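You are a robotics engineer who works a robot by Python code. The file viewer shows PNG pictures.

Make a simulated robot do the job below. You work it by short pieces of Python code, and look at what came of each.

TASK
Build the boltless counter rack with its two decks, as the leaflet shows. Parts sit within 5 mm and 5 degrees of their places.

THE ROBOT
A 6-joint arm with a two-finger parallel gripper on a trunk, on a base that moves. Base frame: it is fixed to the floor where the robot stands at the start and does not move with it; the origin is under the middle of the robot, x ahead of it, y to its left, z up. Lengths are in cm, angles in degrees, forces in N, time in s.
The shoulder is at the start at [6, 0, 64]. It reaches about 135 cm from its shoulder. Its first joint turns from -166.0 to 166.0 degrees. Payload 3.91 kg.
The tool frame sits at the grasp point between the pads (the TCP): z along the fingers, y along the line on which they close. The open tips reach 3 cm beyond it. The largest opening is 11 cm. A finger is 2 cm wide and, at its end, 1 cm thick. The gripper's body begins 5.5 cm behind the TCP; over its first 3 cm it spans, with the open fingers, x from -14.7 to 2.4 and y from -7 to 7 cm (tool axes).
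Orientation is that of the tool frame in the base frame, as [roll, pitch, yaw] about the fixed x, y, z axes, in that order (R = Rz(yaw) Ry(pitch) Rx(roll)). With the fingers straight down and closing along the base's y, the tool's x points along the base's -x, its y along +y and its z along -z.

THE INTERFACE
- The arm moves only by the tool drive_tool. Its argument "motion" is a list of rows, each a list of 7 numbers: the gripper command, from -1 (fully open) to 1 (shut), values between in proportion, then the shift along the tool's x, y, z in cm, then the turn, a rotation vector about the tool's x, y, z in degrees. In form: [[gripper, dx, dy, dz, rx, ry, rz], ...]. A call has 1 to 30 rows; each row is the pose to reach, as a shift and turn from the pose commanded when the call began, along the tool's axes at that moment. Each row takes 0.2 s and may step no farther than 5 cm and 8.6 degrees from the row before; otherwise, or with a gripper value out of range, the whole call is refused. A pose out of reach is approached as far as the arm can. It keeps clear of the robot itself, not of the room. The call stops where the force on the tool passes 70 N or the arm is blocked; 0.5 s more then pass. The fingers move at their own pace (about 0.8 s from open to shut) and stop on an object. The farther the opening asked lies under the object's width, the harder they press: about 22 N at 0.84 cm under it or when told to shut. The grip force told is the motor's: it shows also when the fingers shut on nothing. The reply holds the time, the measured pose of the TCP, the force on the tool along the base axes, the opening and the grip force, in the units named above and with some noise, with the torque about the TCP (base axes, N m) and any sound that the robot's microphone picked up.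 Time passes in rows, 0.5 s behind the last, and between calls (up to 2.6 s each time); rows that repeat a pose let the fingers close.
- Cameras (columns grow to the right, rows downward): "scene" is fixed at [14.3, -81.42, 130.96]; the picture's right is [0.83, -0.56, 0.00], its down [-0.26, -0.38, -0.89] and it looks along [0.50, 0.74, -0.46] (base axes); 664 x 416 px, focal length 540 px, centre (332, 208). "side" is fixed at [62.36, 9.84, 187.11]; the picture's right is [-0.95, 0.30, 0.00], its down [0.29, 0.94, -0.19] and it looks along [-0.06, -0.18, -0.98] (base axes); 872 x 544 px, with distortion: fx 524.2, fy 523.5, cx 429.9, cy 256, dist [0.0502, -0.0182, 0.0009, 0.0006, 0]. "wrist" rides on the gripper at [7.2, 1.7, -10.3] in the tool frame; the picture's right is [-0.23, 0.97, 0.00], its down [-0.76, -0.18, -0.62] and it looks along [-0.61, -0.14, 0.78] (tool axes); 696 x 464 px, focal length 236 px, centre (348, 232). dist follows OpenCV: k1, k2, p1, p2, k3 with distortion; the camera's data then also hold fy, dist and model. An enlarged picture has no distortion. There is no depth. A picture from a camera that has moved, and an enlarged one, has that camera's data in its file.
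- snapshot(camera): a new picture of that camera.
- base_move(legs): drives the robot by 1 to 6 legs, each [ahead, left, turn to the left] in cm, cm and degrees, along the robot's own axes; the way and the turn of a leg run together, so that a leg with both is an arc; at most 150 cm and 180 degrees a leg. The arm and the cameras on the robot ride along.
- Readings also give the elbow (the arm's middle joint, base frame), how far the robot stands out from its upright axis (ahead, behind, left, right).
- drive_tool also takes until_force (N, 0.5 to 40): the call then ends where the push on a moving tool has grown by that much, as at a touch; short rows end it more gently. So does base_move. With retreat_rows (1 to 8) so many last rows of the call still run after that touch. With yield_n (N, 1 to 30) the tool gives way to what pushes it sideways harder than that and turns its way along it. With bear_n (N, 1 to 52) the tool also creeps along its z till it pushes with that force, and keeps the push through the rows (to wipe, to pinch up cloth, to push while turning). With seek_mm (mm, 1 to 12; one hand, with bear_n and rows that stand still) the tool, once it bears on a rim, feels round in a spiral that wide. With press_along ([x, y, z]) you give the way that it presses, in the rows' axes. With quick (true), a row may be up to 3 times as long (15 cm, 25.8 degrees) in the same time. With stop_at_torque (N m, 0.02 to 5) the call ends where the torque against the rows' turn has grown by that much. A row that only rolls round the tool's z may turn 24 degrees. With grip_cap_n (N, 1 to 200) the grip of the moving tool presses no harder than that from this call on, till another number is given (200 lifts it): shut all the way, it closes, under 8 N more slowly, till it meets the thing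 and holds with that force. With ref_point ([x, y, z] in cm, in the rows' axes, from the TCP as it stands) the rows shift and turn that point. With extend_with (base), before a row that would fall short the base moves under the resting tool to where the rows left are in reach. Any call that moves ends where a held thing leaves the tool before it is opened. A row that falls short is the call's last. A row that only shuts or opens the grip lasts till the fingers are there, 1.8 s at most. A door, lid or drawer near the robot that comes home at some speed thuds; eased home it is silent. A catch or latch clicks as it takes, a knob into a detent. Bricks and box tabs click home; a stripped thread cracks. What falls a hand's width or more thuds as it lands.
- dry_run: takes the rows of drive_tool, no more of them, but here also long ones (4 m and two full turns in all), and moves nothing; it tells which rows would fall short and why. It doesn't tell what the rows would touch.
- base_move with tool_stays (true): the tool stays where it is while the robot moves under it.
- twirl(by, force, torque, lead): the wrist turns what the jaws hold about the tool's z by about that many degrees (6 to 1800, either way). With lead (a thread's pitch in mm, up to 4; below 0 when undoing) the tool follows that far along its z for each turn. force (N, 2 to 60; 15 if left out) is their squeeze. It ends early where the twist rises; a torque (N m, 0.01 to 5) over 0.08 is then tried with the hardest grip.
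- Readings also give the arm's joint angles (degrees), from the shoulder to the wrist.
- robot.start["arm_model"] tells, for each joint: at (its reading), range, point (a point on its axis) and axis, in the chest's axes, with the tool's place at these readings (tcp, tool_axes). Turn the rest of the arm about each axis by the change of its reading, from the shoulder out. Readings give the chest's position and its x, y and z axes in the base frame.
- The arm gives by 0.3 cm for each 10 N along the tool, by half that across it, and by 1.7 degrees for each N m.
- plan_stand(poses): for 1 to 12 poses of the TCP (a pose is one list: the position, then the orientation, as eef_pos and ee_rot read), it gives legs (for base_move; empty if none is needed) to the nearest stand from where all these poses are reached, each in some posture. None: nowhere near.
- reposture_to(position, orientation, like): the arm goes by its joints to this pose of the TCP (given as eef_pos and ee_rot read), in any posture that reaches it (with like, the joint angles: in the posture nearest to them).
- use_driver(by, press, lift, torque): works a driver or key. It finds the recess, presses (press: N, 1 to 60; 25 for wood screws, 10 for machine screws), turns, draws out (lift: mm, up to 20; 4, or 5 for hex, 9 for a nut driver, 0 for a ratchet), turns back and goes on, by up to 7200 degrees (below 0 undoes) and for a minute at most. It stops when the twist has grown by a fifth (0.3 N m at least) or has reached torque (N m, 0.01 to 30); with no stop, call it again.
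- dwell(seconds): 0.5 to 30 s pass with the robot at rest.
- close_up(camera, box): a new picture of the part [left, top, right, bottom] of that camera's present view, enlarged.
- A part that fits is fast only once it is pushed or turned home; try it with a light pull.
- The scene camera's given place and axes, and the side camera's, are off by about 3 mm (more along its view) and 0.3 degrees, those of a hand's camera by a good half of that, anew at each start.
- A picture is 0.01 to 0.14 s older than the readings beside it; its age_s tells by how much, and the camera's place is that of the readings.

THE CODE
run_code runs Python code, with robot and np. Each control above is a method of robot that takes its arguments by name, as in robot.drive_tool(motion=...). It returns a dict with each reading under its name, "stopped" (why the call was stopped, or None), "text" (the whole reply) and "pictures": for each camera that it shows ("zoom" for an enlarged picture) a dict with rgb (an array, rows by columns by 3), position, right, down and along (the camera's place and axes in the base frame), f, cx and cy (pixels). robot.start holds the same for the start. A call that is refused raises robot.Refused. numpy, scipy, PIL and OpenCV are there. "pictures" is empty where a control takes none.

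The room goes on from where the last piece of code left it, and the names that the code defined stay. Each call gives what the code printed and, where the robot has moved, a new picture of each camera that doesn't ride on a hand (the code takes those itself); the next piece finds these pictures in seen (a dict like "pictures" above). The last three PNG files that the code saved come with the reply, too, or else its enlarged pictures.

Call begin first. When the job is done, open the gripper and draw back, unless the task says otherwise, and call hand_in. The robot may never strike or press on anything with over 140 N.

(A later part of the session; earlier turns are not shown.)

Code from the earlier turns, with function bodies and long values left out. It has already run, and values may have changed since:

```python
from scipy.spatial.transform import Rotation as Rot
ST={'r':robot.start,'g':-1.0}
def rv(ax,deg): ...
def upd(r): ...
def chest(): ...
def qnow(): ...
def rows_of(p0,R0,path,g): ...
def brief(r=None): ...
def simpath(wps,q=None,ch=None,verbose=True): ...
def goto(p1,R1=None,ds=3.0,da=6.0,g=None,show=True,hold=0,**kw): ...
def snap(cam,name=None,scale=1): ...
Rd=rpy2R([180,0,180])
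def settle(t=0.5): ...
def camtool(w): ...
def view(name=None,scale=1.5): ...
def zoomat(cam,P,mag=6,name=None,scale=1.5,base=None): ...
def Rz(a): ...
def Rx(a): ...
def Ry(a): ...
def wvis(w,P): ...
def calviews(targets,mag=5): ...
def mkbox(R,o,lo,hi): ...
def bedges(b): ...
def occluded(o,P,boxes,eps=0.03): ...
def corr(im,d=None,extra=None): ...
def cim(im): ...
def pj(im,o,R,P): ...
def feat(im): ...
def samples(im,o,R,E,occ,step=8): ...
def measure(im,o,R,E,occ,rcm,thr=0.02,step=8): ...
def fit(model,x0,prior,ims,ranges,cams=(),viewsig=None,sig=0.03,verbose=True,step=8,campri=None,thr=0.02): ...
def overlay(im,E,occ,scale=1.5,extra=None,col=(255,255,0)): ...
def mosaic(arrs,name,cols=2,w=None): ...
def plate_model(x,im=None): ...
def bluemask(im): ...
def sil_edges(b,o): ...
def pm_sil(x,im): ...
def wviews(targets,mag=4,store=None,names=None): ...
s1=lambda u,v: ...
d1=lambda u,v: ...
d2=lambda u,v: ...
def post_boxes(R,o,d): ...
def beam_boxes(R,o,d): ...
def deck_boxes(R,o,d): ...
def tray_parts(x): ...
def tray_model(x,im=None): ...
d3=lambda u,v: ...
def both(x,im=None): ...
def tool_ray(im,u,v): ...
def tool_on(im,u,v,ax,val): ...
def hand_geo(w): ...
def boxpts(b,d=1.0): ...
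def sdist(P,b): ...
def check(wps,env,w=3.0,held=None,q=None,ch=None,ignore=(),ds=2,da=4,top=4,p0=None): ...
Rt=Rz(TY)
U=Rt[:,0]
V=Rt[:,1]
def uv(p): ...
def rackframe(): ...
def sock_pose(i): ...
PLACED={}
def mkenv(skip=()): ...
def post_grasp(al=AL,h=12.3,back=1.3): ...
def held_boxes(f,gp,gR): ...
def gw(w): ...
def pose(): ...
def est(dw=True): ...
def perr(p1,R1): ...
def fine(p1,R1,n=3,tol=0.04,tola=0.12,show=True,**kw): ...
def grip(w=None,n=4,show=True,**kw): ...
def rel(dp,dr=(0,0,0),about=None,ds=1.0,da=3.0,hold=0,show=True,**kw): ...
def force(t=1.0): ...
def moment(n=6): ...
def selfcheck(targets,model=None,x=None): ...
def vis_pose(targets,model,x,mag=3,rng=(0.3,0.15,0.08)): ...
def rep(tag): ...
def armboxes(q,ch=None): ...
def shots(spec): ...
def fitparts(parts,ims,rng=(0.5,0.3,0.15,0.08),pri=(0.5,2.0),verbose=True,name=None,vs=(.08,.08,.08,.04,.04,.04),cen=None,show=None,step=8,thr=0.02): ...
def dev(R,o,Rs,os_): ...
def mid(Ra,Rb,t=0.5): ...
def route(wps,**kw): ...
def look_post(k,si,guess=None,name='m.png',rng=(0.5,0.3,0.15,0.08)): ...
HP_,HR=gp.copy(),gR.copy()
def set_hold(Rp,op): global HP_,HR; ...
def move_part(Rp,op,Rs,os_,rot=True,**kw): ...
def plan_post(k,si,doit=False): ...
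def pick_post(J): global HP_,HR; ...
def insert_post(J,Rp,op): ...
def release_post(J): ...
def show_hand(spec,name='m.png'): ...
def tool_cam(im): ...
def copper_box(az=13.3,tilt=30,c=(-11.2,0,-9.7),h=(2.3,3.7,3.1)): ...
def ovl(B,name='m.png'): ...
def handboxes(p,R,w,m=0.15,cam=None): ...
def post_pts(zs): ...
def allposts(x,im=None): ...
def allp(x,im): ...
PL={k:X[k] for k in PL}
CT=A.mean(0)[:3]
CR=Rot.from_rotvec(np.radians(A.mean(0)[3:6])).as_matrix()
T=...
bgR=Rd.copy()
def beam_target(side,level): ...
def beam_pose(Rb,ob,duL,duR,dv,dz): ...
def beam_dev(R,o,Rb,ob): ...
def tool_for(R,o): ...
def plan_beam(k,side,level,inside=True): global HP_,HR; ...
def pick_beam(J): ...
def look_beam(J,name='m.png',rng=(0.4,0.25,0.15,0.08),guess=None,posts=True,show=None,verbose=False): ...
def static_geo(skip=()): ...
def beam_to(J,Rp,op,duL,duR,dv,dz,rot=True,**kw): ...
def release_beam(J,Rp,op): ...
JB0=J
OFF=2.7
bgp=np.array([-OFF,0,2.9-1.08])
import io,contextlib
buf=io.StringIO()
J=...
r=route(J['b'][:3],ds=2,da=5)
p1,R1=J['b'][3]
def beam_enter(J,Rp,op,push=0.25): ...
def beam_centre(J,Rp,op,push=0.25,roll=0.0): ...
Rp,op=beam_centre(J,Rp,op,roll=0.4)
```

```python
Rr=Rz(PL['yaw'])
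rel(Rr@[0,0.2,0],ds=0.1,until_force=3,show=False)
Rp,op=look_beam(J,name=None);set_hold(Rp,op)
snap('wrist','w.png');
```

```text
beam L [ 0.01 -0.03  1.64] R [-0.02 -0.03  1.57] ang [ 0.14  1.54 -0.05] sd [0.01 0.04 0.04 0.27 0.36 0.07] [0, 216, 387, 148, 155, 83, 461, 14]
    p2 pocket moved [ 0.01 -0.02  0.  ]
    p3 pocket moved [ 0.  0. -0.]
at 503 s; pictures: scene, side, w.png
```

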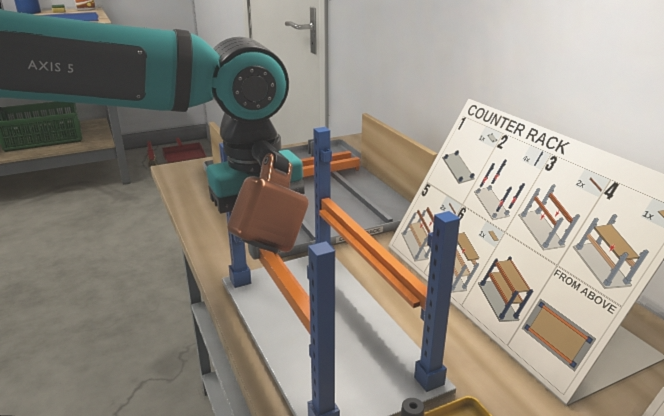

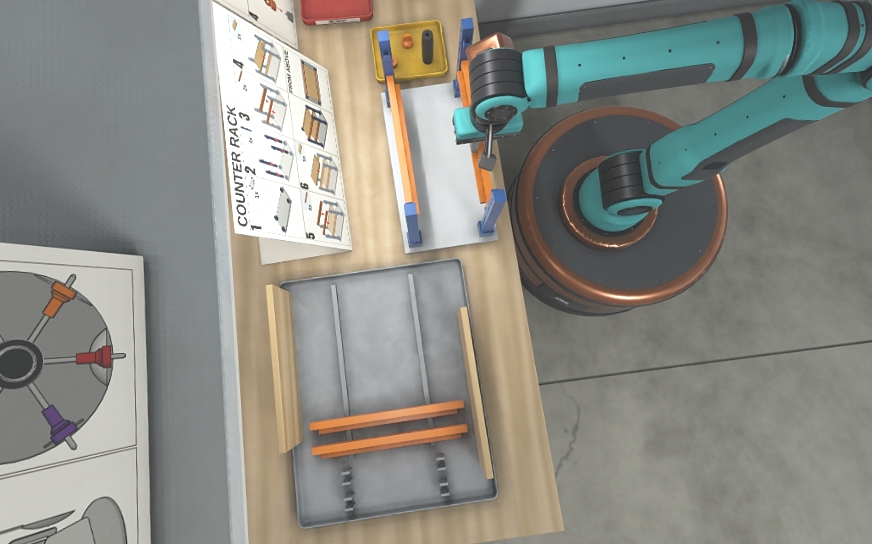

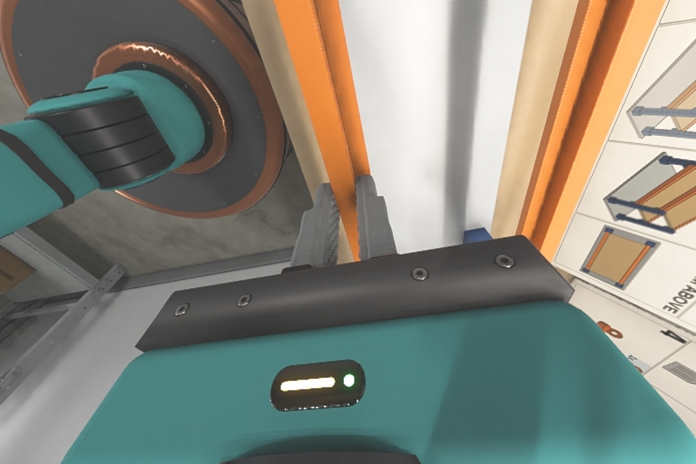

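```python
def beam_down(J):
    r=rel([0,0,-2.1],ds=0.12,until_force=6,show=False);print(moment(2))
    Rp,op=look_beam(J);set_hold(Rp,op)
    L,R_,a=beam_dev(Rp,op,J['Rb'],J['ob'])
    if max(L[2],R_[2])<0.3: release_beam(J,Rp,op);print('released')
    return Rp,op
Rp,op=beam_down(J)
```

```text
pos [41.73, -24.81, 93.7] rot [178.5, 0.5, 81.4] F [0.3, 0.5, 0.0] M [0.21, 0.0, -0.03] w 1.34 gf 21.5 q [14.0, -19.9, 0.0, 122.2, -0.3, 76.1, 84.6] stop stopped in row 17: the force on the tool changed by as much as was asked; the commanded pose now lies on the row's line, as far along as the tool got
    joints allow a turn about the tool's z of: [80.0, -250.0] | stopped in row 17: the force on the tool changed by as much as was asked; the commanded pose now lies on the row's line, as far along as the tool got
(array([-0.2 ,  0.11,  0.07]), array([0.16, 0.  , 0.04]))
  beam L [-0.04 -0.03  0.14] R [-0.05 -0.03  0.09] ang [ 0.11  1.61 -0.02] sd [0.01 0.03 0.04 0.25 0.36 0.06] [0, 223, 398, 164, 167, 77, 414, 28]
    p2 pocket moved [ 0.04 -0.02  0.  ]
    p3 pocket moved [ 0.01  0.   -0.  ]
pos [41.71, -24.66, 93.59] rot [178.5, 0.5, 81.5] F [0.9, -1.2, 0.6] M [0.08, 0.02, 0.02] w 1.34 gf 21.8 q [13.9, -19.8, 0.0, 122.1, -0.4, 76.1, 84.7] stop stopped in row 6: the force on the tool changed by as much as was asked; the commanded pose now lies on the row's line, as far along as the tool got
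    joints allow a turn about the tool's z of: [80.0, -250.0] | stopped in row 6: the force on the tool changed by as much as was asked; the commanded pose now lies on the row's line, as far along as the tool got
press True [-0.1  -0.12 -0.14] []
  beam L [-0.06  0.01  0.16] R [-0.08  0.01  0.01] ang [ 0.3   2.34 -0.02] sd [0.01 0.03 0.02 0.15 0.24 0.03] [60, 229, 410, 183, 307, 36, 519, 210]
    p2 pocket moved [ 0.01 -0.01  0.  ]
    p3 pocket moved [0.01 0.   0.  ]
released
at 524 s; pictures: scene, side, m.png
```

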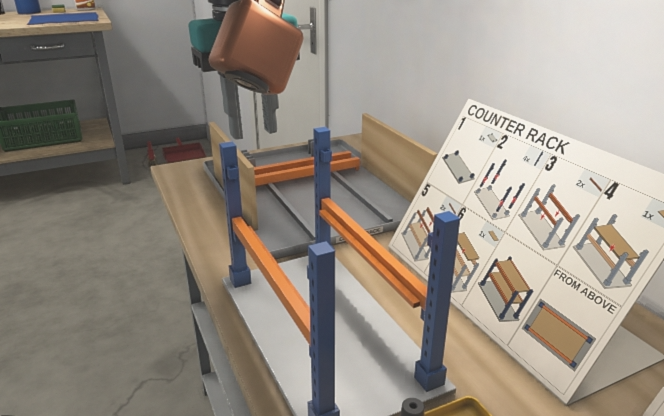

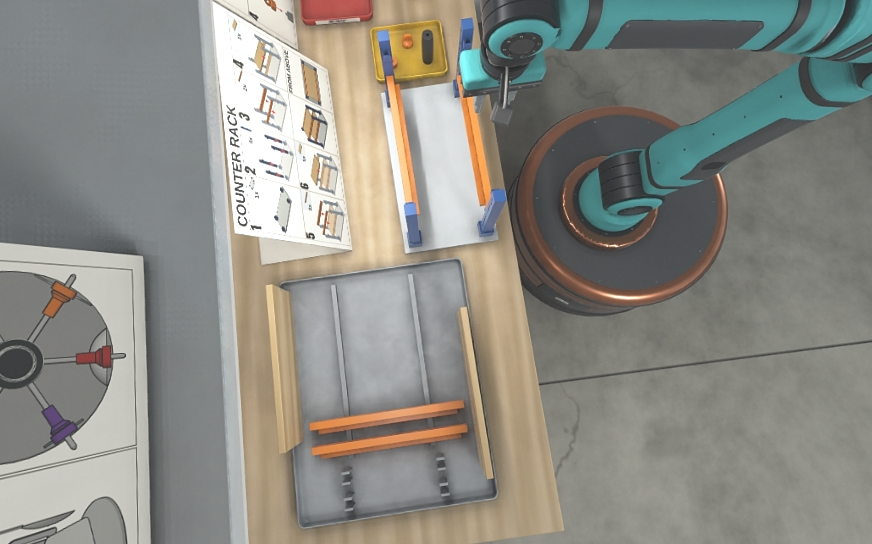

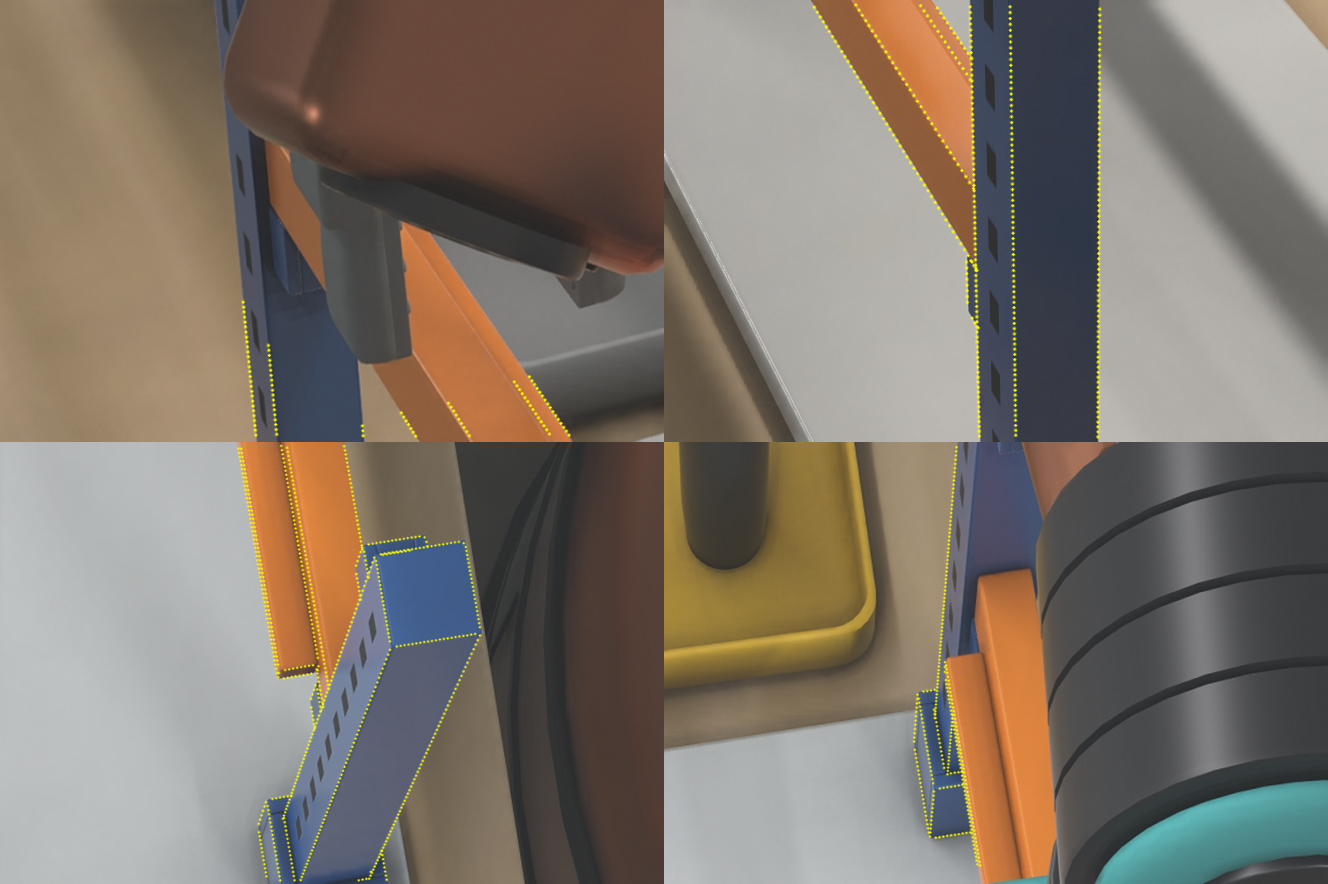

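```python
JB1=J
p,R=pose()
wps=[(np.array([48,-14,112.]),Rt@Rz(-90)@Rd),(np.array([50,-24,112.]),Rt@Rd),(np.array([48,-36,112.]),Rt@Rz(90)@Rd),(np.array([55,-18,112.]),Rt@Rz(20)@Rd),(np.array([60,15,112.]),Rt@Rd)]
check(wps,mkenv(),w=11,top=2)
def ends(ks): return [PLACED[k][1]+PLACED[k][0]@[s*12,0,-1.5] for k in ks for s in(-1,1)]
BV=[];ST['g']=-1.
for i,(p_,R_) in enumerate(wps):
    r=goto(p_,R_,show=False,ds=2.5);assert not r['stopped']
    if i<4:
        est();w=ST['wimg'];BV+=shots([('wrist',Pt,4.5) for Pt in ends(['b0','b1'])+[PLACED['b0'][1],PLACED['b1'][1]] if wvis(w,Pt)])
BV+=shots([('scene',Pt,6) for Pt in ends(['b0','b1'])]+[('side',Pt,9) for Pt in ends(['b0','b1'])])
def refit(keys,ims,dims=(),rng=(0.2,0.12,0.08),pri=None,step=10):
    x=dict(T);pr={d:0.15 for d in dims}
    for k in keys:
        for i in range(6): x['%s_%d'%(k,i)]=0.;pr['%s_%d'%(k,i)]=([.03,.03,.03,.5,.5,.3] if k[0]=='p' else [.3,.3,.3,1.5,1.5,1.5])[i]
    def ps(x):
        out={}
        for k,(R,o,f) in PLACED.items():
            if k in keys:
                d=np.array([x['%s_%d'%(k,i)] for i in range(6)]);out[k]=(Rot.from_rotvec(np.radians(Rt@d[3:])).as_matrix()@R,o+Rt@d[:3],f)
            else: out[k]=(R,o,f)
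        return out
    E0,O0_=static_geo(skip=PLACED.keys())
    def model(x,im=None):
        E=[E0];O=list(O0_)
        for R,o,f in ps(x).values():
            e,b=f(R,o,x);E.append(e);O+=b
        return np.concatenate(E),O
    x=fit(model,x,pr,ims,rng,viewsig=[.06]*3+[.03]*3,step=step,verbose=False)
    print('med',np.median(np.abs(np.concatenate(fit.res))).round(3),{d:round(x[d],2) for d in dims})
    for d in dims: T[d]=x[d]
    PLACED.update(ps(x));return model(x)
E,O=refit(['b0','b1','p0','p1','p2','p3'],BV,dims=('bt','bh','le','lz','lh','lw','bL'))
for Jx in (JB0,JB1): print(Jx['k'],beam_dev(*PLACED[Jx['k']][:2],Jx['Rb'],Jx['ob']))
mosaic([overlay(im,E,O,1,fit.vv.get((im['cam'],im['vid']))) for im in BV[:12]],'m.png',3,460)
```

```text
[ 48. -14. 112.] q [ -2 -14  98   0  95 101] mg 19 st 2.8 [(5.74, 'p2.0', 'tip-1'), (6.49, 'p0.0', 'tip1')]
  [ 50. -24. 112.] q [ 10 -11  96   0  95  -1] mg 20 st 4.5 [(5.76, 'p2.0', 'tip-1'), (6.36, 'p0.0', 'tip1')]
  [ 48. -36. 112.] q [  25   -9   94    0   95 -106] mg 20 st 4.6 [(8.66, 'p1.0', 'tip-1'), (8.77, 'p3.0', 'tip1')]
  [ 55. -18. 112.] q [  3  -7  92   0  95 -14] mg 20 st 5.1 [(6.44, 'p0.0', 'tip1'), (8.55, 'p2.0', 'tip1')]
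  [ 60.  15. 112.] q [-28   5  79   0  96  37] mg 19 st 3.3 [(5.73, 'p0.0', 'tip-1'), (8.75, 'p0.1', 'tip-1')]
med 0.013 {'bt': np.float64(1.37), 'bh': np.float64(1.84), 'le': np.float64(1.25), 'lz': np.float64(1.46), 'lh': np.float64(0.11), 'lw': np.float64(1.09), 'bL': np.float64(29.98)}
b0 (array([-0.07, -0.04, -0.  ]), array([-0.1 , -0.04,  0.01]), array([-0.01,  1.97, -0.06]))
b1 (array([-0.14, -0.04,  0.11]), array([-0.15, -0.04,  0.07]), array([ 0.08,  3.  , -0.02]))
at 545 s; pictures: scene, side, m.png
```

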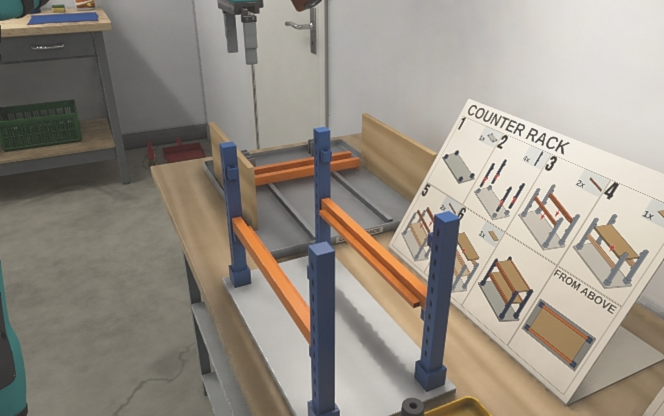

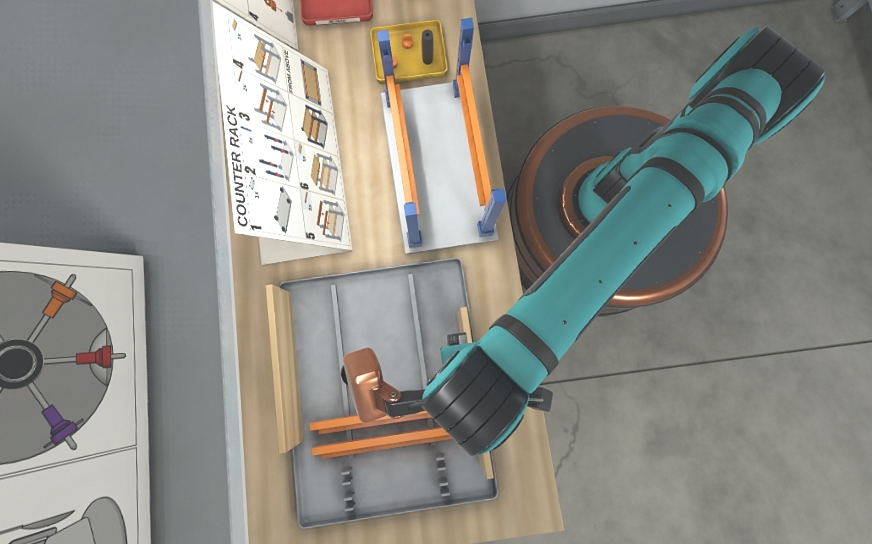

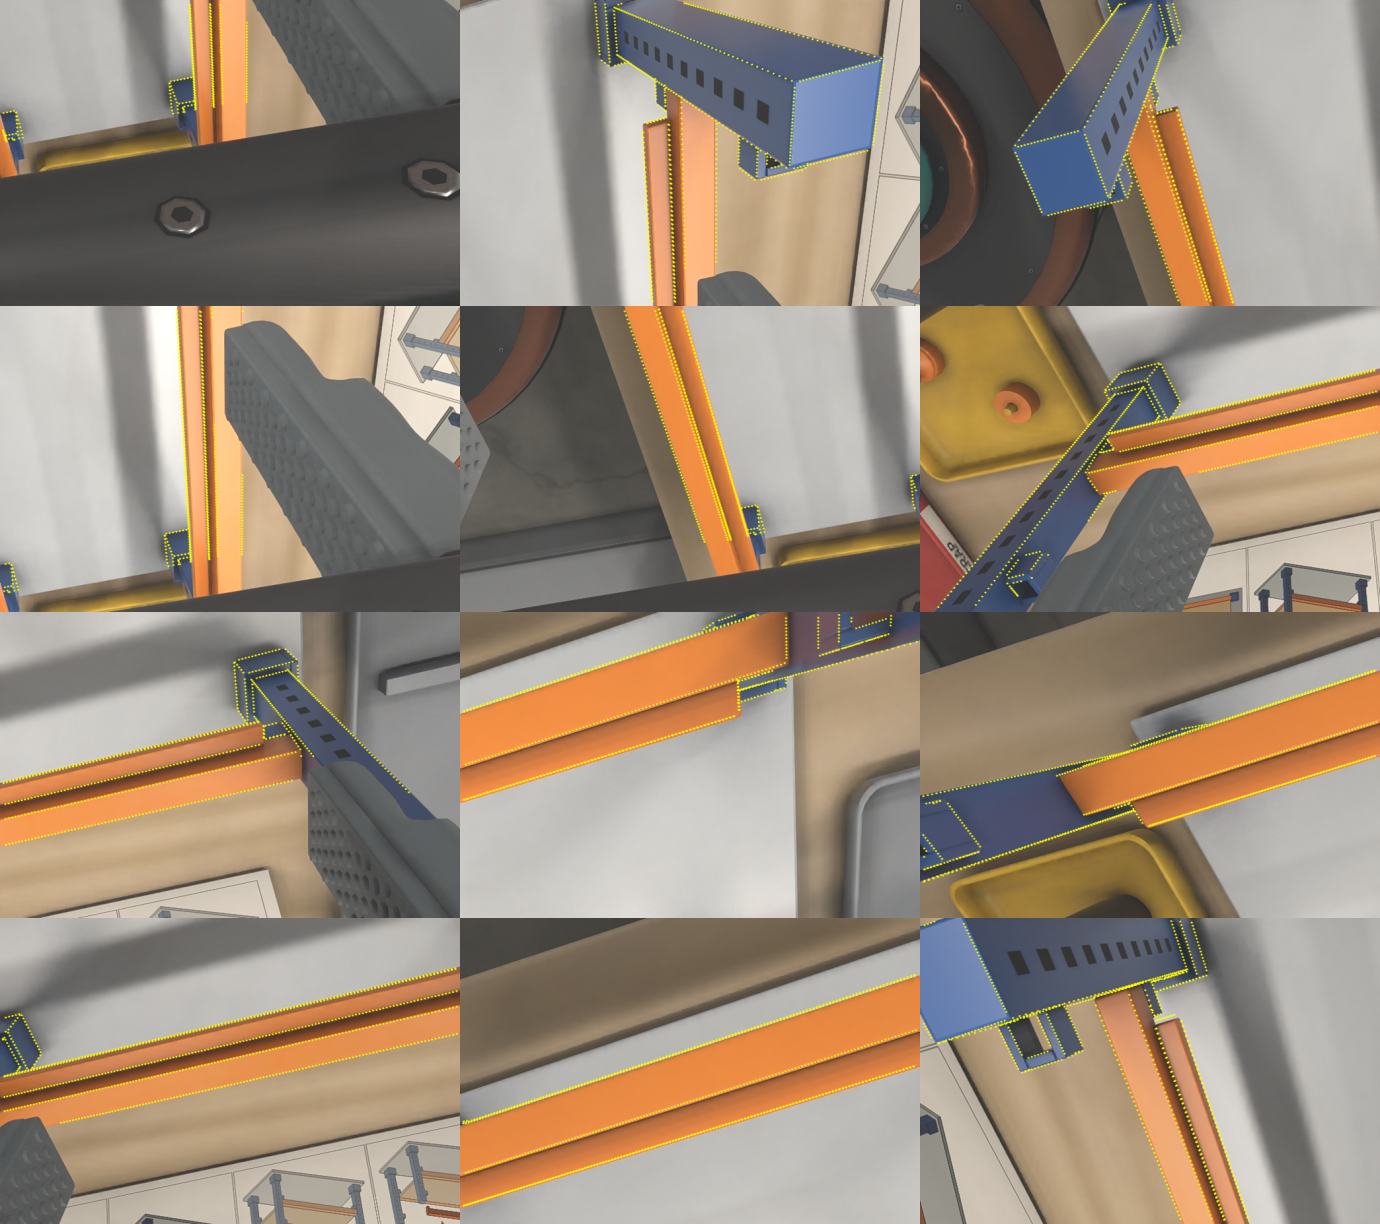

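```python
T.update(bt=1.41,bh=1.95,le=1.33,lz=1.22,lh=0.73,lw=1.0,bL=29.94)
for Jx in (JB0,JB1): PLACED[Jx['k']]=(Jx['Rb'],Jx['ob']+[0,0,0.05],beam_boxes)
def deck_grasp(beta=11.,depth=1.8,lat=None):
    b=np.radians(beta);zt=np.array([-np.cos(b),-np.sin(b),0]);xt=np.array([np.sin(b),-np.cos(b),0]);x=T['dL']/2-depth
    return np.array([x,x*np.tan(b) if lat is None else lat,0]),np.stack([xt,np.cross(zt,xt),zt],1)
def deck_target(level):
    ks=('b0','b1') if level==0 else [k for k in('b2','b3') if k in PLACED]
    c=(PLACED[ks[0]][1]+PLACED[ks[1]][1])/2;return Rz(PL['yaw']+90),c+[0,0,-T['lz']+T['dT']/2]
def deck_pose(Rk,ok,du=0,dv=0,dz=0,roll=0,pitch=0):
    Rr=Rz(PL['yaw']);return rv(Rr[:,1],roll)@rv(Rr[:,0],pitch)@Rk,ok+Rr@[du,dv,dz]
dgp,dgR=deck_grasp();HP_,HR=dgp.copy(),dgR.copy()
R,o,f=tray_parts(T)['d0'];P=o+R@dgp;Rg=R@dgR;print(P,uv(P),Rg)
Rk,ok=deck_target(0);print(Rk,ok)
c0,C0=chest();shift=V*62
ch=(c0+shift,C0);p,Rn=pose();p=p+shift
back=-Rg[:,2]
a=[(np.array([64,72,104.]),Rt@Rz(90)@Rd),(P+back*9+[0,0,14],Rg),(P+back*8,Rg),(P,Rg)]
for nm,aa in (('via+90',a),('via -90',[(np.array([64,72,104.]),Rt@Rz(-90)@Rd)]+a[1:])):
    print(nm);q,p0=check(aa,mkenv(),w=4,q=qnow(),ch=ch,p0=(p,Rn),top=3)
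```

```text
[58.66 30.78 87.75] [52.99 39.74 87.75] [[ 0.03  0.99 -0.15]
 [ 0.19 -0.16 -0.97]
 [-0.98  0.   -0.19]]
[[ 0.14 -0.99  0.  ]
 [ 0.99  0.14  0.  ]
 [ 0.    0.    1.  ]] [ 48.92 -28.58  91.2 ]
via+90
  [ 64.  72. 104.] q [-27  -3  97   0  86 -54] mg 20 st 4.0 [(21.89, 'table', 'arm7'), (28.05, 'wall', 'copper'), (33.86, 'rimL', 'arm9')]
  [ 60.   39.5 103.5] q [-15  -6 117 -70 107 117] mg 8 st 4.6 [(11.01, 'd0.0', 'tip-1'), (17.76, 'table', 'cam'), (18.86, 'rimL', 'cam')]
  [59.9 38.5 89.3] q [-14   0 128 -67 101 133] mg 8 st 1.9 [(3.33, 'd0.0', 'tip-1'), (4.21, 'table', 'cam'), (6.37, 'combs', 'tip1')]
  [58.7 30.8 87.8] q [ -5  -1 131 -72  94 132] mg 16 st 2.2 [(1.42, 'd0.0', 'tip-1'), (1.65, 'table', 'cam'), (2.02, 'rimL', 'cam')]
via -90
  [ 64.  72. 104.] q [-27  -3  97   0  86 126] mg 20 st 3.9 [(21.89, 'table', 'arm7'), (28.66, 'wall', 'copper'), (30.14, 'd0.0', 'copper')]
  [ 60.   39.5 103.5] q [-15  -6 117 -70 107 117] mg 8 st 3.9 [(11.01, 'd0.0', 'tip-1'), (17.76, 'table', 'cam'), (18.86, 'rimL', 'cam')]
  [59.9 38.5 89.3] q [-14   0 128 -67 101 133] mg 8 st 1.9 [(3.33, 'd0.0', 'tip-1'), (4.21, 'table', 'cam'), (6.37, 'combs', 'tip1')]
  [58.7 30.8 87.8] q [ -5  -1 131 -72  94 132] mg 16 st 2.2 [(1.42, 'd0.0', 'tip-1'), (1.65, 'table', 'cam'), (2.02, 'rimL', 'cam')]
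at 545 s; pictures: none, as the robot has not moved
```

```python
def deck_path(R,o,Rk,ok,level):
    rl=lambda th:rv(R[:,0],-th)@R
    e=lambda **k:deck_pose(Rk,ok,**k)
    zt=109.5-ok[2]
    return [(R,o+[0,0,5]),(rl(65),o+[0,0,14]),(rl(65),np.r_[o[:2]-V[:2]*15,109.5]),e(dz=zt,roll=25),e(dz=4.1,roll=25),e(dz=4.1,roll=5),e(du=-0.2,dz=0.9,roll=5),e(dz=0.05)]
dp=deck_path(R,o,Rk,ok,0)
wp=[tool_for(*x) for x in dp]
check(wp,mkenv(skip=('d0',)),w=1.2,q=q,ch=ch,p0=p0,held=held_boxes(deck_boxes,dgp,dgR),top=4)
print('hand');q2,p2=check(wp,mkenv(skip=('d0',)),w=1.2,q=q,ch=ch,p0=p0,top=4)
check([(p2[0]-p2[1][:,2]*7,p2[1])],mkenv(skip=('d0',)),w=3,q=q2,ch=ch,p0=p2);
```

```text
[58.7 30.8 92.8] q [ -5  -4 128 -73  96 126] mg 17 st 1.9 [(0.41, 'rimN', 'held'), (1.51, 'b2.0', 'held'), (1.51, 'b3.0', 'held'), (1.54, 'b2.2', 'held')]
  [ 56.4  31.1 100.3] q [ -7 -12 129 -83  94 183] mg -11 st 3.4 [(2.4, 'b2.0', 'held'), (2.4, 'b3.0', 'held'), (3.69, 'rimN', 'held'), (4.13, 'b2.1', 'held')]
  [ 54.   16.3 110.6] q [ 13 -17 122 -89  75 170] mg -10 st 2.1 [(2.62, 'p0.0', 'held'), (6.21, 'p0.1', 'held'), (7.06, 'p2.0', 'held'), (10.53, 'p2.1', 'held')]
  [ 48.5 -15.5 110.6] q [  50   -5  111 -104   39  176] mg -4 st 2.6 [(2.8, 'p0.0', 'held'), (2.9, 'p1.0', 'held'), (3.06, 'p2.0', 'body'), (5.83, 'p0.1', 'held')]
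  [ 48.5 -15.5  96.4] q [  50    0  122 -120   45  198] mg -26 st 2.9 [(0.35, 'p2.0', 'held'), (0.35, 'p3.0', 'held'), (0.37, 'p0.0', 'held'), (0.39, 'p1.0', 'held')]
  [ 48.3 -15.4  95.5] q [  51    1  124 -127   48  224] mg -52 st 4.4 [(0.28, 'p0.0', 'held'), (0.29, 'p2.0', 'held'), (0.29, 'p3.0', 'held'), (0.34, 'p1.0', 'held')]
  [ 48.1 -15.4  92.3] q [  51    3  126 -129   50  228] mg -56 st 2.0 [(0.26, 'b1.0', 'held'), (0.29, 'p0.0', 'held'), (0.29, 'p3.0', 'held'), (0.3, 'p2.0', 'held')]
  [ 48.3 -15.4  91.2] q [  51    3  127 -131   52  235] mg -63 st 3.5 [(0.01, 'b1.0', 'held'), (0.05, 'b0.1', 'held'), (0.05, 'b1.1', 'held'), (0.11, 'b0.0', 'held')]
hand
  [58.7 30.8 92.8] q [ -5  -4 128 -73  96 126] mg 17 st 1.9 [(2.49, 'rimL', 'cam'), (2.91, 'rimN', 'cam'), (3.31, 'table', 'cam'), (3.94, 'trayfloor', 'cam')]
  [ 56.4  31.1 100.3] q [ -7 -12 129 -83  94 183] mg -11 st 3.4 [(5.53, 'rimL', 'cam'), (5.81, 'rimN', 'cam'), (6.41, 'combs', 'cam'), (7.11, 'table', 'cam')]
  [ 54.   16.3 110.6] q [ 13 -17 122 -89  75 170] mg -10 st 2.1 [(15.35, 'rimN', 'body'), (15.6, 'rimL', 'body'), (15.82, 'combs', 'cam'), (17.03, 'table', 'arm51')]
  [ 48.5 -15.5 110.6] q [  50   -5  111 -104   39  176] mg -4 st 2.6 [(3.06, 'p2.0', 'body'), (6.57, 'p2.1', 'body'), (7.9, 'p0.0', 'cam'), (11.25, 'p0.1', 'cam')]
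  [ 48.5 -15.5  96.4] q [  50    0  122 -120   45  198] mg -26 st 2.9 [(0.82, 'p2.0', 'body'), (2.18, 'p2.1', 'fin-1'), (3.0, 'b1.0', 'body'), (3.91, 'p2.2', 'body')]
  [ 48.3 -15.4  95.5] q [  51    1  124 -127   48  224] mg -52 st 4.4 [(0.82, 'p2.0', 'body'), (2.86, 'b1.0', 'body'), (2.87, 'p2.2', 'body'), (2.95, 'b1.2', 'body')]
  [ 48.1 -15.4  92.3] q [  51    3  126 -129   50  228] mg -56 st 2.0 [(0.82, 'p2.0', 'body'), (1.68, 'b1.1', 'fin-1'), (2.37, 'b1.0', 'fin-1'), (2.39, 'p2.2', 'fin-1')]
  [ 48.3 -15.4  91.2] q [  51    3  127 -131   52  235] mg -63 st 3.5 [(0.84, 'p2.0', 'body'), (1.87, 'b1.1', 'fin-1'), (2.52, 'p2.2', 'fin-1'), (2.56, 'b1.0', 'fin-1')]
  [48.  -8.4 91.2] q [  46   -1  132 -126   55  232] mg -62 st 1.5 [(2.05, 'b1.1', 'fin-1'), (2.05, 'p2.0', 'fin1'), (2.71, 'p2.2', 'fin-1'), (2.74, 'b1.0', 'fin-1')]
at 545 s; pictures: none, as the robot has not moved
```

```python
def deck_path(R,o,Rk,ok,level):
    rl=lambda th:rv(R[:,0],th)@R
    e=lambda **k:deck_pose(Rk,ok,**k)
    zt=110-ok[2]
    return [(R,o+[0,0,7]),(rl(65),o+[0,0,15]),(rl(65),np.r_[o[:2]-V[:2]*3,110]),e(dz=zt,roll=-25),e(dz=4.1,roll=-25),e(dz=4.1,roll=-5),e(du=0.2,dz=0.9,roll=-5),e(dz=0.05)]
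Rk,ok=deck_target(0);Rk=Rk@Rx(180)
dp=deck_path(R,o,Rk,ok,0)
wp=[tool_for(*x) for x in dp]
check(wp,mkenv(skip=('d0',)),w=1.2,q=q,ch=ch,p0=p0,held=held_boxes(deck_boxes,dgp,dgR),top=4)
print('hand');q2,p2=check(wp,mkenv(skip=('d0',)),w=1.2,q=q,ch=ch,p0=p0,top=4)
check([(p2[0]-p2[1][:,2]*7,p2[1])],mkenv(skip=('d0',)),w=3,q=q2,ch=ch,p0=p2);
```

```text
[58.7 30.8 94.8] q [ -5  -5 127 -73  96 124] mg 17 st 2.0 [(0.41, 'rimN', 'held'), (1.51, 'b2.0', 'held'), (1.51, 'b3.0', 'held'), (1.56, 'b2.2', 'held')]
  [ 60.9  30.4 101.3] q [ -4  -1 118 -75 108  55] mg 7 st 4.2 [(4.5, 'b2.0', 'held'), (4.5, 'b3.0', 'held'), (5.58, 'rimN', 'held'), (6.22, 'b2.1', 'held')]
  [ 60.4  27.5 111.1] q [ -1  -5 111 -80 108  43] mg 7 st 1.9 [(13.08, 'p2.0', 'held'), (14.35, 'p0.0', 'held'), (14.91, 'combs', 'body'), (15.88, 'p2.1', 'held')]
  [ 53.  -16.1 111.1] q [ 43   4 102 -92  65  40] mg 9 st 2.1 [(3.36, 'p2.0', 'held'), (3.37, 'p3.0', 'held'), (3.49, 'p0.0', 'body'), (6.38, 'p2.1', 'held')]
  [ 53.  -16.1  96.4] q [ 43   8 112 -99  66  56] mg 35 st 2.1 [(0.35, 'p2.0', 'held'), (0.35, 'p3.0', 'held'), (0.37, 'p0.0', 'held'), (0.4, 'p1.0', 'held')]
  [ 53.3 -16.2  95.5] q [  43   10  113 -102   70   40] mg 34 st 3.3 [(0.28, 'p0.0', 'held'), (0.29, 'p2.0', 'held'), (0.29, 'p3.0', 'held'), (0.34, 'p1.0', 'held')]
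  [ 53.5 -16.2  92.3] q [  43   12  115 -104   71   43] mg 32 st 1.7 [(0.27, 'b0.0', 'held'), (0.28, 'p0.0', 'held'), (0.29, 'p3.0', 'held'), (0.3, 'p2.0', 'held')]
  [ 53.3 -16.2  91.2] q [  43   12  115 -105   72   40] mg 32 st 1.5 [(-0.0, 'b0.0', 'held'), (0.05, 'b0.1', 'held'), (0.05, 'b1.1', 'held'), (0.13, 'b1.0', 'held')]
hand
  [58.7 30.8 94.8] q [ -5  -5 127 -73  96 124] mg 17 st 2.0 [(2.53, 'rimL', 'cam'), (2.95, 'rimN', 'cam'), (3.4, 'table', 'cam'), (4.0, 'trayfloor', 'cam')]
  [ 60.9  30.4 101.3] q [ -4  -1 118 -75 108  55] mg 7 st 4.2 [(7.12, 'rimL', 'cam'), (7.47, 'rimN', 'cam'), (7.52, 'combs', 'cam'), (8.8, 'table', 'cam')]
  [ 60.4  27.5 111.1] q [ -1  -5 111 -80 108  43] mg 7 st 1.9 [(14.91, 'combs', 'body'), (15.97, 'rimL', 'cam'), (16.01, 'rimN', 'cam'), (17.81, 'trayfloor', 'cam')]
  [ 53.  -16.1 111.1] q [ 43   4 102 -92  65  40] mg 9 st 2.1 [(3.49, 'p0.0', 'body'), (7.0, 'p0.1', 'body'), (7.46, 'p2.0', 'cam'), (10.16, 'p2.1', 'cam')]
  [ 53.  -16.1  96.4] q [ 43   8 112 -99  66  56] mg 35 st 2.1 [(0.84, 'p0.0', 'body'), (2.23, 'p0.1', 'fin1'), (3.02, 'b0.0', 'body'), (3.92, 'p0.2', 'body')]
  [ 53.3 -16.2  95.5] q [  43   10  113 -102   70   40] mg 34 st 3.3 [(0.84, 'p0.0', 'body'), (2.88, 'b0.0', 'body'), (2.89, 'p0.2', 'body'), (2.98, 'b0.3', 'body')]
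  [ 53.5 -16.2  92.3] q [  43   12  115 -104   71   43] mg 32 st 1.7 [(0.83, 'p0.0', 'body'), (1.7, 'b0.1', 'fin1'), (2.39, 'b0.0', 'fin1'), (2.42, 'p0.2', 'fin1')]
  [ 53.3 -16.2  91.2] q [  43   12  115 -105   72   40] mg 32 st 1.5 [(0.86, 'p0.0', 'body'), (1.89, 'b0.1', 'fin1'), (2.55, 'p0.2', 'fin1'), (2.58, 'b0.0', 'fin1')]
  [55.6 -9.5 91.2] q [  37   10  118 -101   76   40] mg 29 st 1.6 [(2.07, 'b0.1', 'fin1'), (2.11, 'p0.0', 'fin1'), (2.74, 'p0.2', 'fin1'), (2.76, 'b0.0', 'fin1')]
at 545 s; pictures: none, as the robot has not moved
```

```python
r=upd(robot.base_move(legs=[[float(shift[0]),float(shift[1]),0]]));brief(r);print(r['robot x, y, heading'])
assert not r['stopped']
est();ST['g']=gw(4.0)
aa=[(np.array([64,72,104.]),Rt@Rz(-90)@Rd),(P+back*9+[0,0,14],Rg),(P+back*8+[0,0,1],Rg)]
check(aa,mkenv(),w=4,top=3)
```

```text
pos [69.54, 77.38, 112.12] rot [-179.8, 0.3, 171.0] F [-0.4, 0.0, -0.7] M [0.03, 0.01, 0.01] w 10.97 gf 0.1 q [-28.4, 4.5, 0.0, 79.7, -0.4, 95.6, 37.4] stop None
[7.5, 46.63, 0.0]
  [ 64.  72. 104.] q [-26  -3  97   0  86 125] mg 20 st 3.8 [(22.21, 'table', 'arm7'), (28.84, 'wall', 'copper'), (30.14, 'd0.0', 'copper')]
  [ 60.   39.5 103.5] q [-14  -6 118 -71 106 117] mg 9 st 3.9 [(11.01, 'd0.0', 'tip-1'), (17.76, 'table', 'cam'), (18.86, 'rimL', 'cam')]
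  [59.9 38.5 90.3] q [-13   0 127 -68 100 131] mg 9 st 2.0 [(3.33, 'd0.0', 'tip-1'), (5.0, 'table', 'cam'), (7.17, 'combs', 'tip1')]
at 549 s; pictures: scene, side
```

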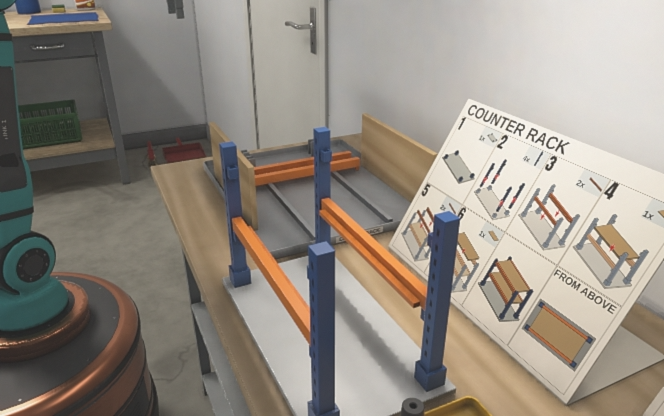

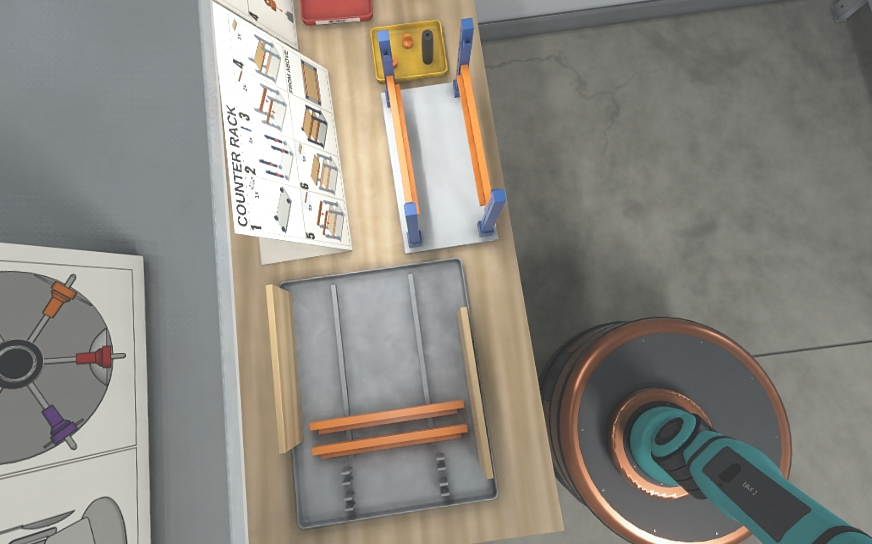

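```python
r=route(aa,ds=2,da=5);assert not r['stopped']
def deck_vis(k,name=None):
    R,o,f=tray_parts(T)[k];e=o+R@[T['dL']/2,0,0]
    ims=shots([('wrist',e+[0,0,3],2.5),('wrist',e+[0,0,-4],2.5),('wrist',e+U*(8 if k=='d0' else -8)-V*8-[0,0,4],2.5),('wrist',e+U*(22 if k=='d0' else -22)-V*8-[0,0,4],3)])
    fit(lambda x,im:static_geo(),T,{},ims,[0.4,0.2,0.1],viewsig=[.3,.3,.3,.06,.06,.06],verbose=False,step=10)
    d=list(fit.vv.values())[0];oc,Rc=corr(ims[0],None,d);Rr=Rc@CR.T;pv=oc-Rr@CT
    print(' vis-est',pv-pose()[0],'med',np.median(np.abs(np.concatenate(fit.res))).round(3),[len(r) for r in fit.res])
    if name:
        E,O=static_geo();mosaic([overlay(im,E,O,1,d) for im in ims],name,2,664)
    return pv,Rr
pv,Rv=deck_vis('d0','m.png');print(Rt.T@(pv-P),np.degrees(Rt.T@Rot.from_matrix(Rv@Rg.T).as_rotvec()))
F0,M0=moment(4);print(F0,M0)
```

```text
pos [59.64, 38.44, 90.25] rot [-179.5, 79.2, 81.6] F [-0.8, -0.6, -0.9] M [0.01, -0.02, -0.02] w 4.06 gf 0.1 q [-12.8, -0.8, 0.0, 127.6, -68.0, 100.3, 131.0] stop None
    joints allow a turn about the tool's z of: [40.0, -300.0]
 vis-est [-0.19  0.02  0.12] med 0.017 [327, 566, 731, 260]
[-0.37  7.78  2.53] [-0.25  0.03  0.23]
[ 0.03 -0.1  -0.04] [-0.01 -0.01  0.  ]
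at 562 s; pictures: scene, side, m.png
```

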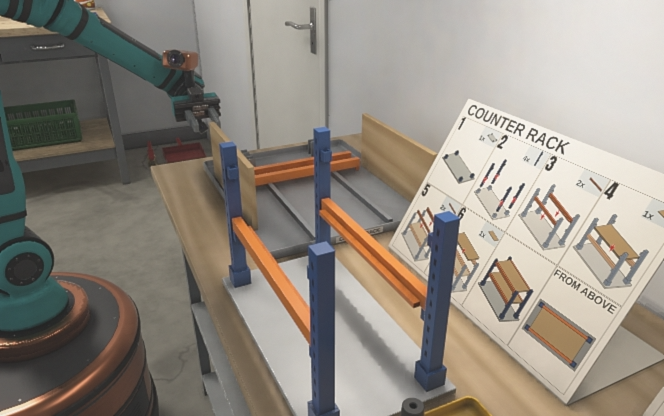

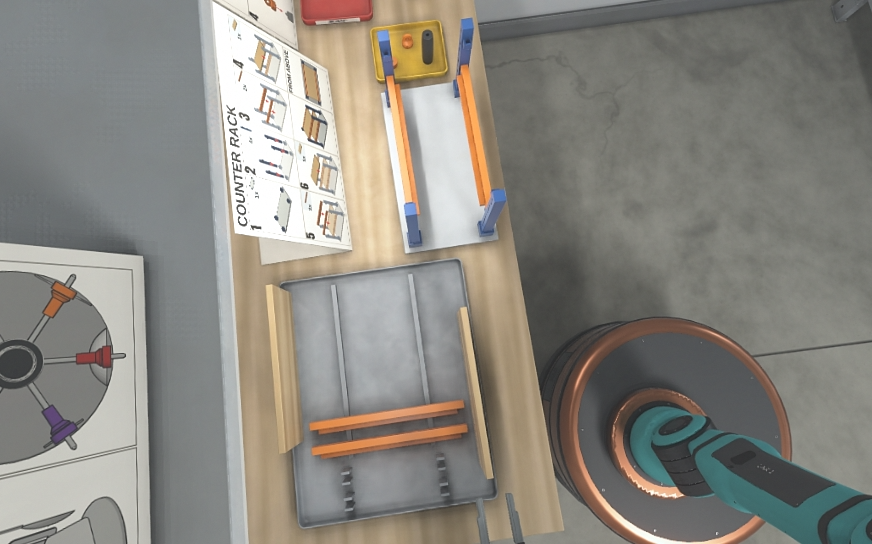

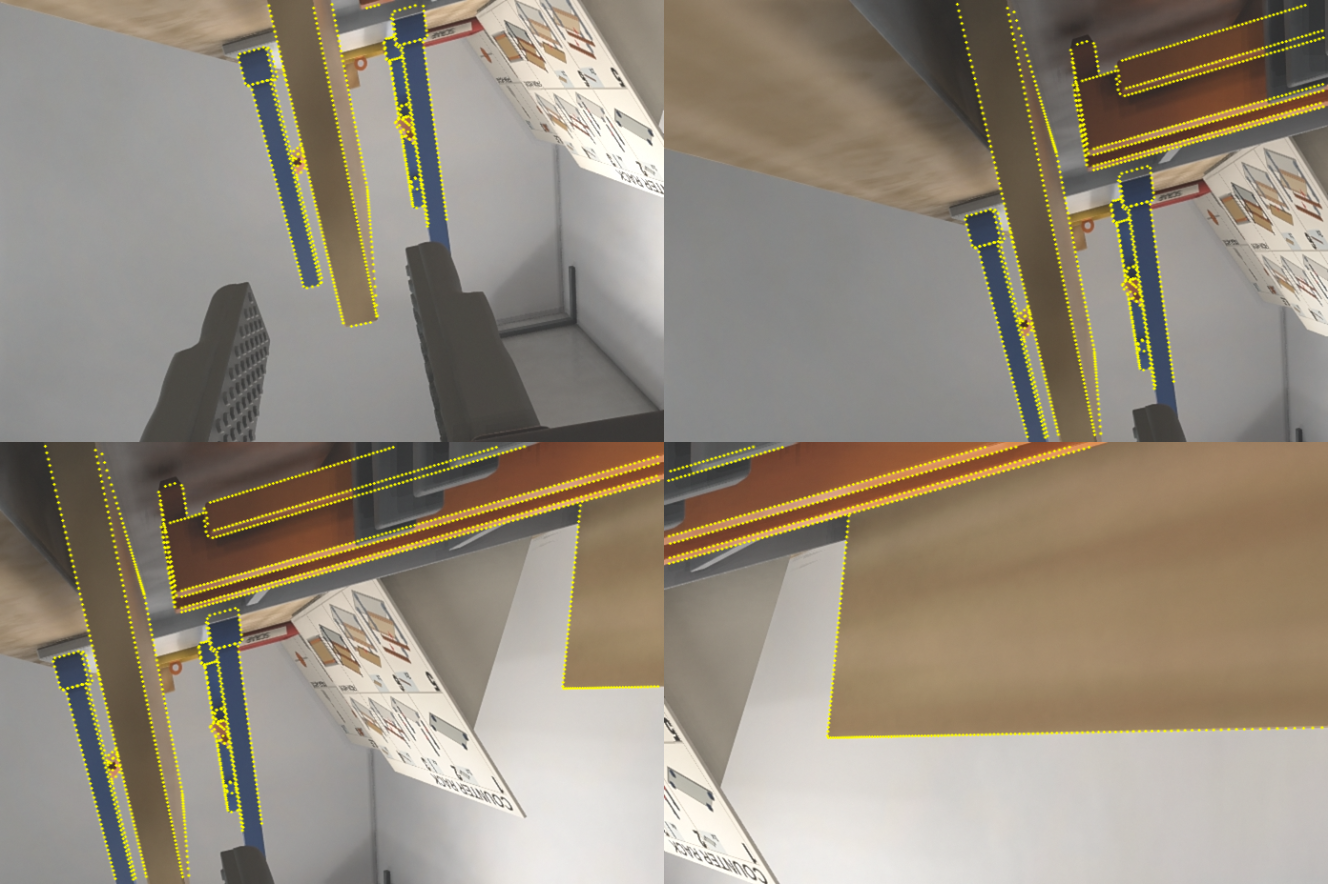

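```python
def deck_approach(k,P,Rg):
    pv,Rv=deck_vis(k);back=-Rg[:,2]
    r=rel(P+back*2.5-pv,ds=0.6,until_force=3,show=False);assert not r['stopped']
    pv,Rv=deck_vis(k);print(Rt.T@(pv-P),np.degrees(Rt.T@Rot.from_matrix(Rv@Rg.T).as_rotvec()))
    r=rel(P-pv,ds=0.4,until_force=3,show=False);assert not r['stopped']
    for i in range(3):
        pv,Rv=deck_vis(k,'m.png');d=Rt.T@(pv-P);print(d,np.degrees(Rt.T@Rot.from_matrix(Rv@Rg.T).as_rotvec()))
        if abs(d[0])<0.08 or i==2: break
        rel(-U*d[0],show=False,until_force=3)
deck_approach('d0',P,Rg)
grip(2.0,3)
z=zoomat('side',P,10,'z1.png',1)
```

```text
vis-est [-0.19  0.03  0.11] med 0.016 [328, 542, 707, 263]
 vis-est [-0.16  0.07  0.07] med 0.032 [182, 471, 608, 314]
[-0.09  2.45  0.39] [-0.31 -0.05  0.25]
 vis-est [-0.25 -0.    0.04] med 0.024 [111, 453, 543, 124]
[0.14 0.07 0.06] [-0.25  0.    0.22]
 vis-est [-0.2  -0.07 -0.02] med 0.019 [122, 473, 568, 125]
[-0.02  0.02  0.08] [-0.24  0.03  0.24]
pos [58.8, 30.74, 87.69] rot [-179.1, 79.2, 81.5] F [0.2, 0.2, 0.2] M [0.0, 0.01, -0.02] w 1.94 gf 0.2 q [-4.2, -1.0, 0.0, 130.9, -73.0, 93.2, 131.7] stop None
    mean force: [-0.3, 0.11, 0.02] | joints allow a turn about the tool's z of: [40.0, -300.0]
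at 571 s; pictures: scene, side, m.png, z1.png
```

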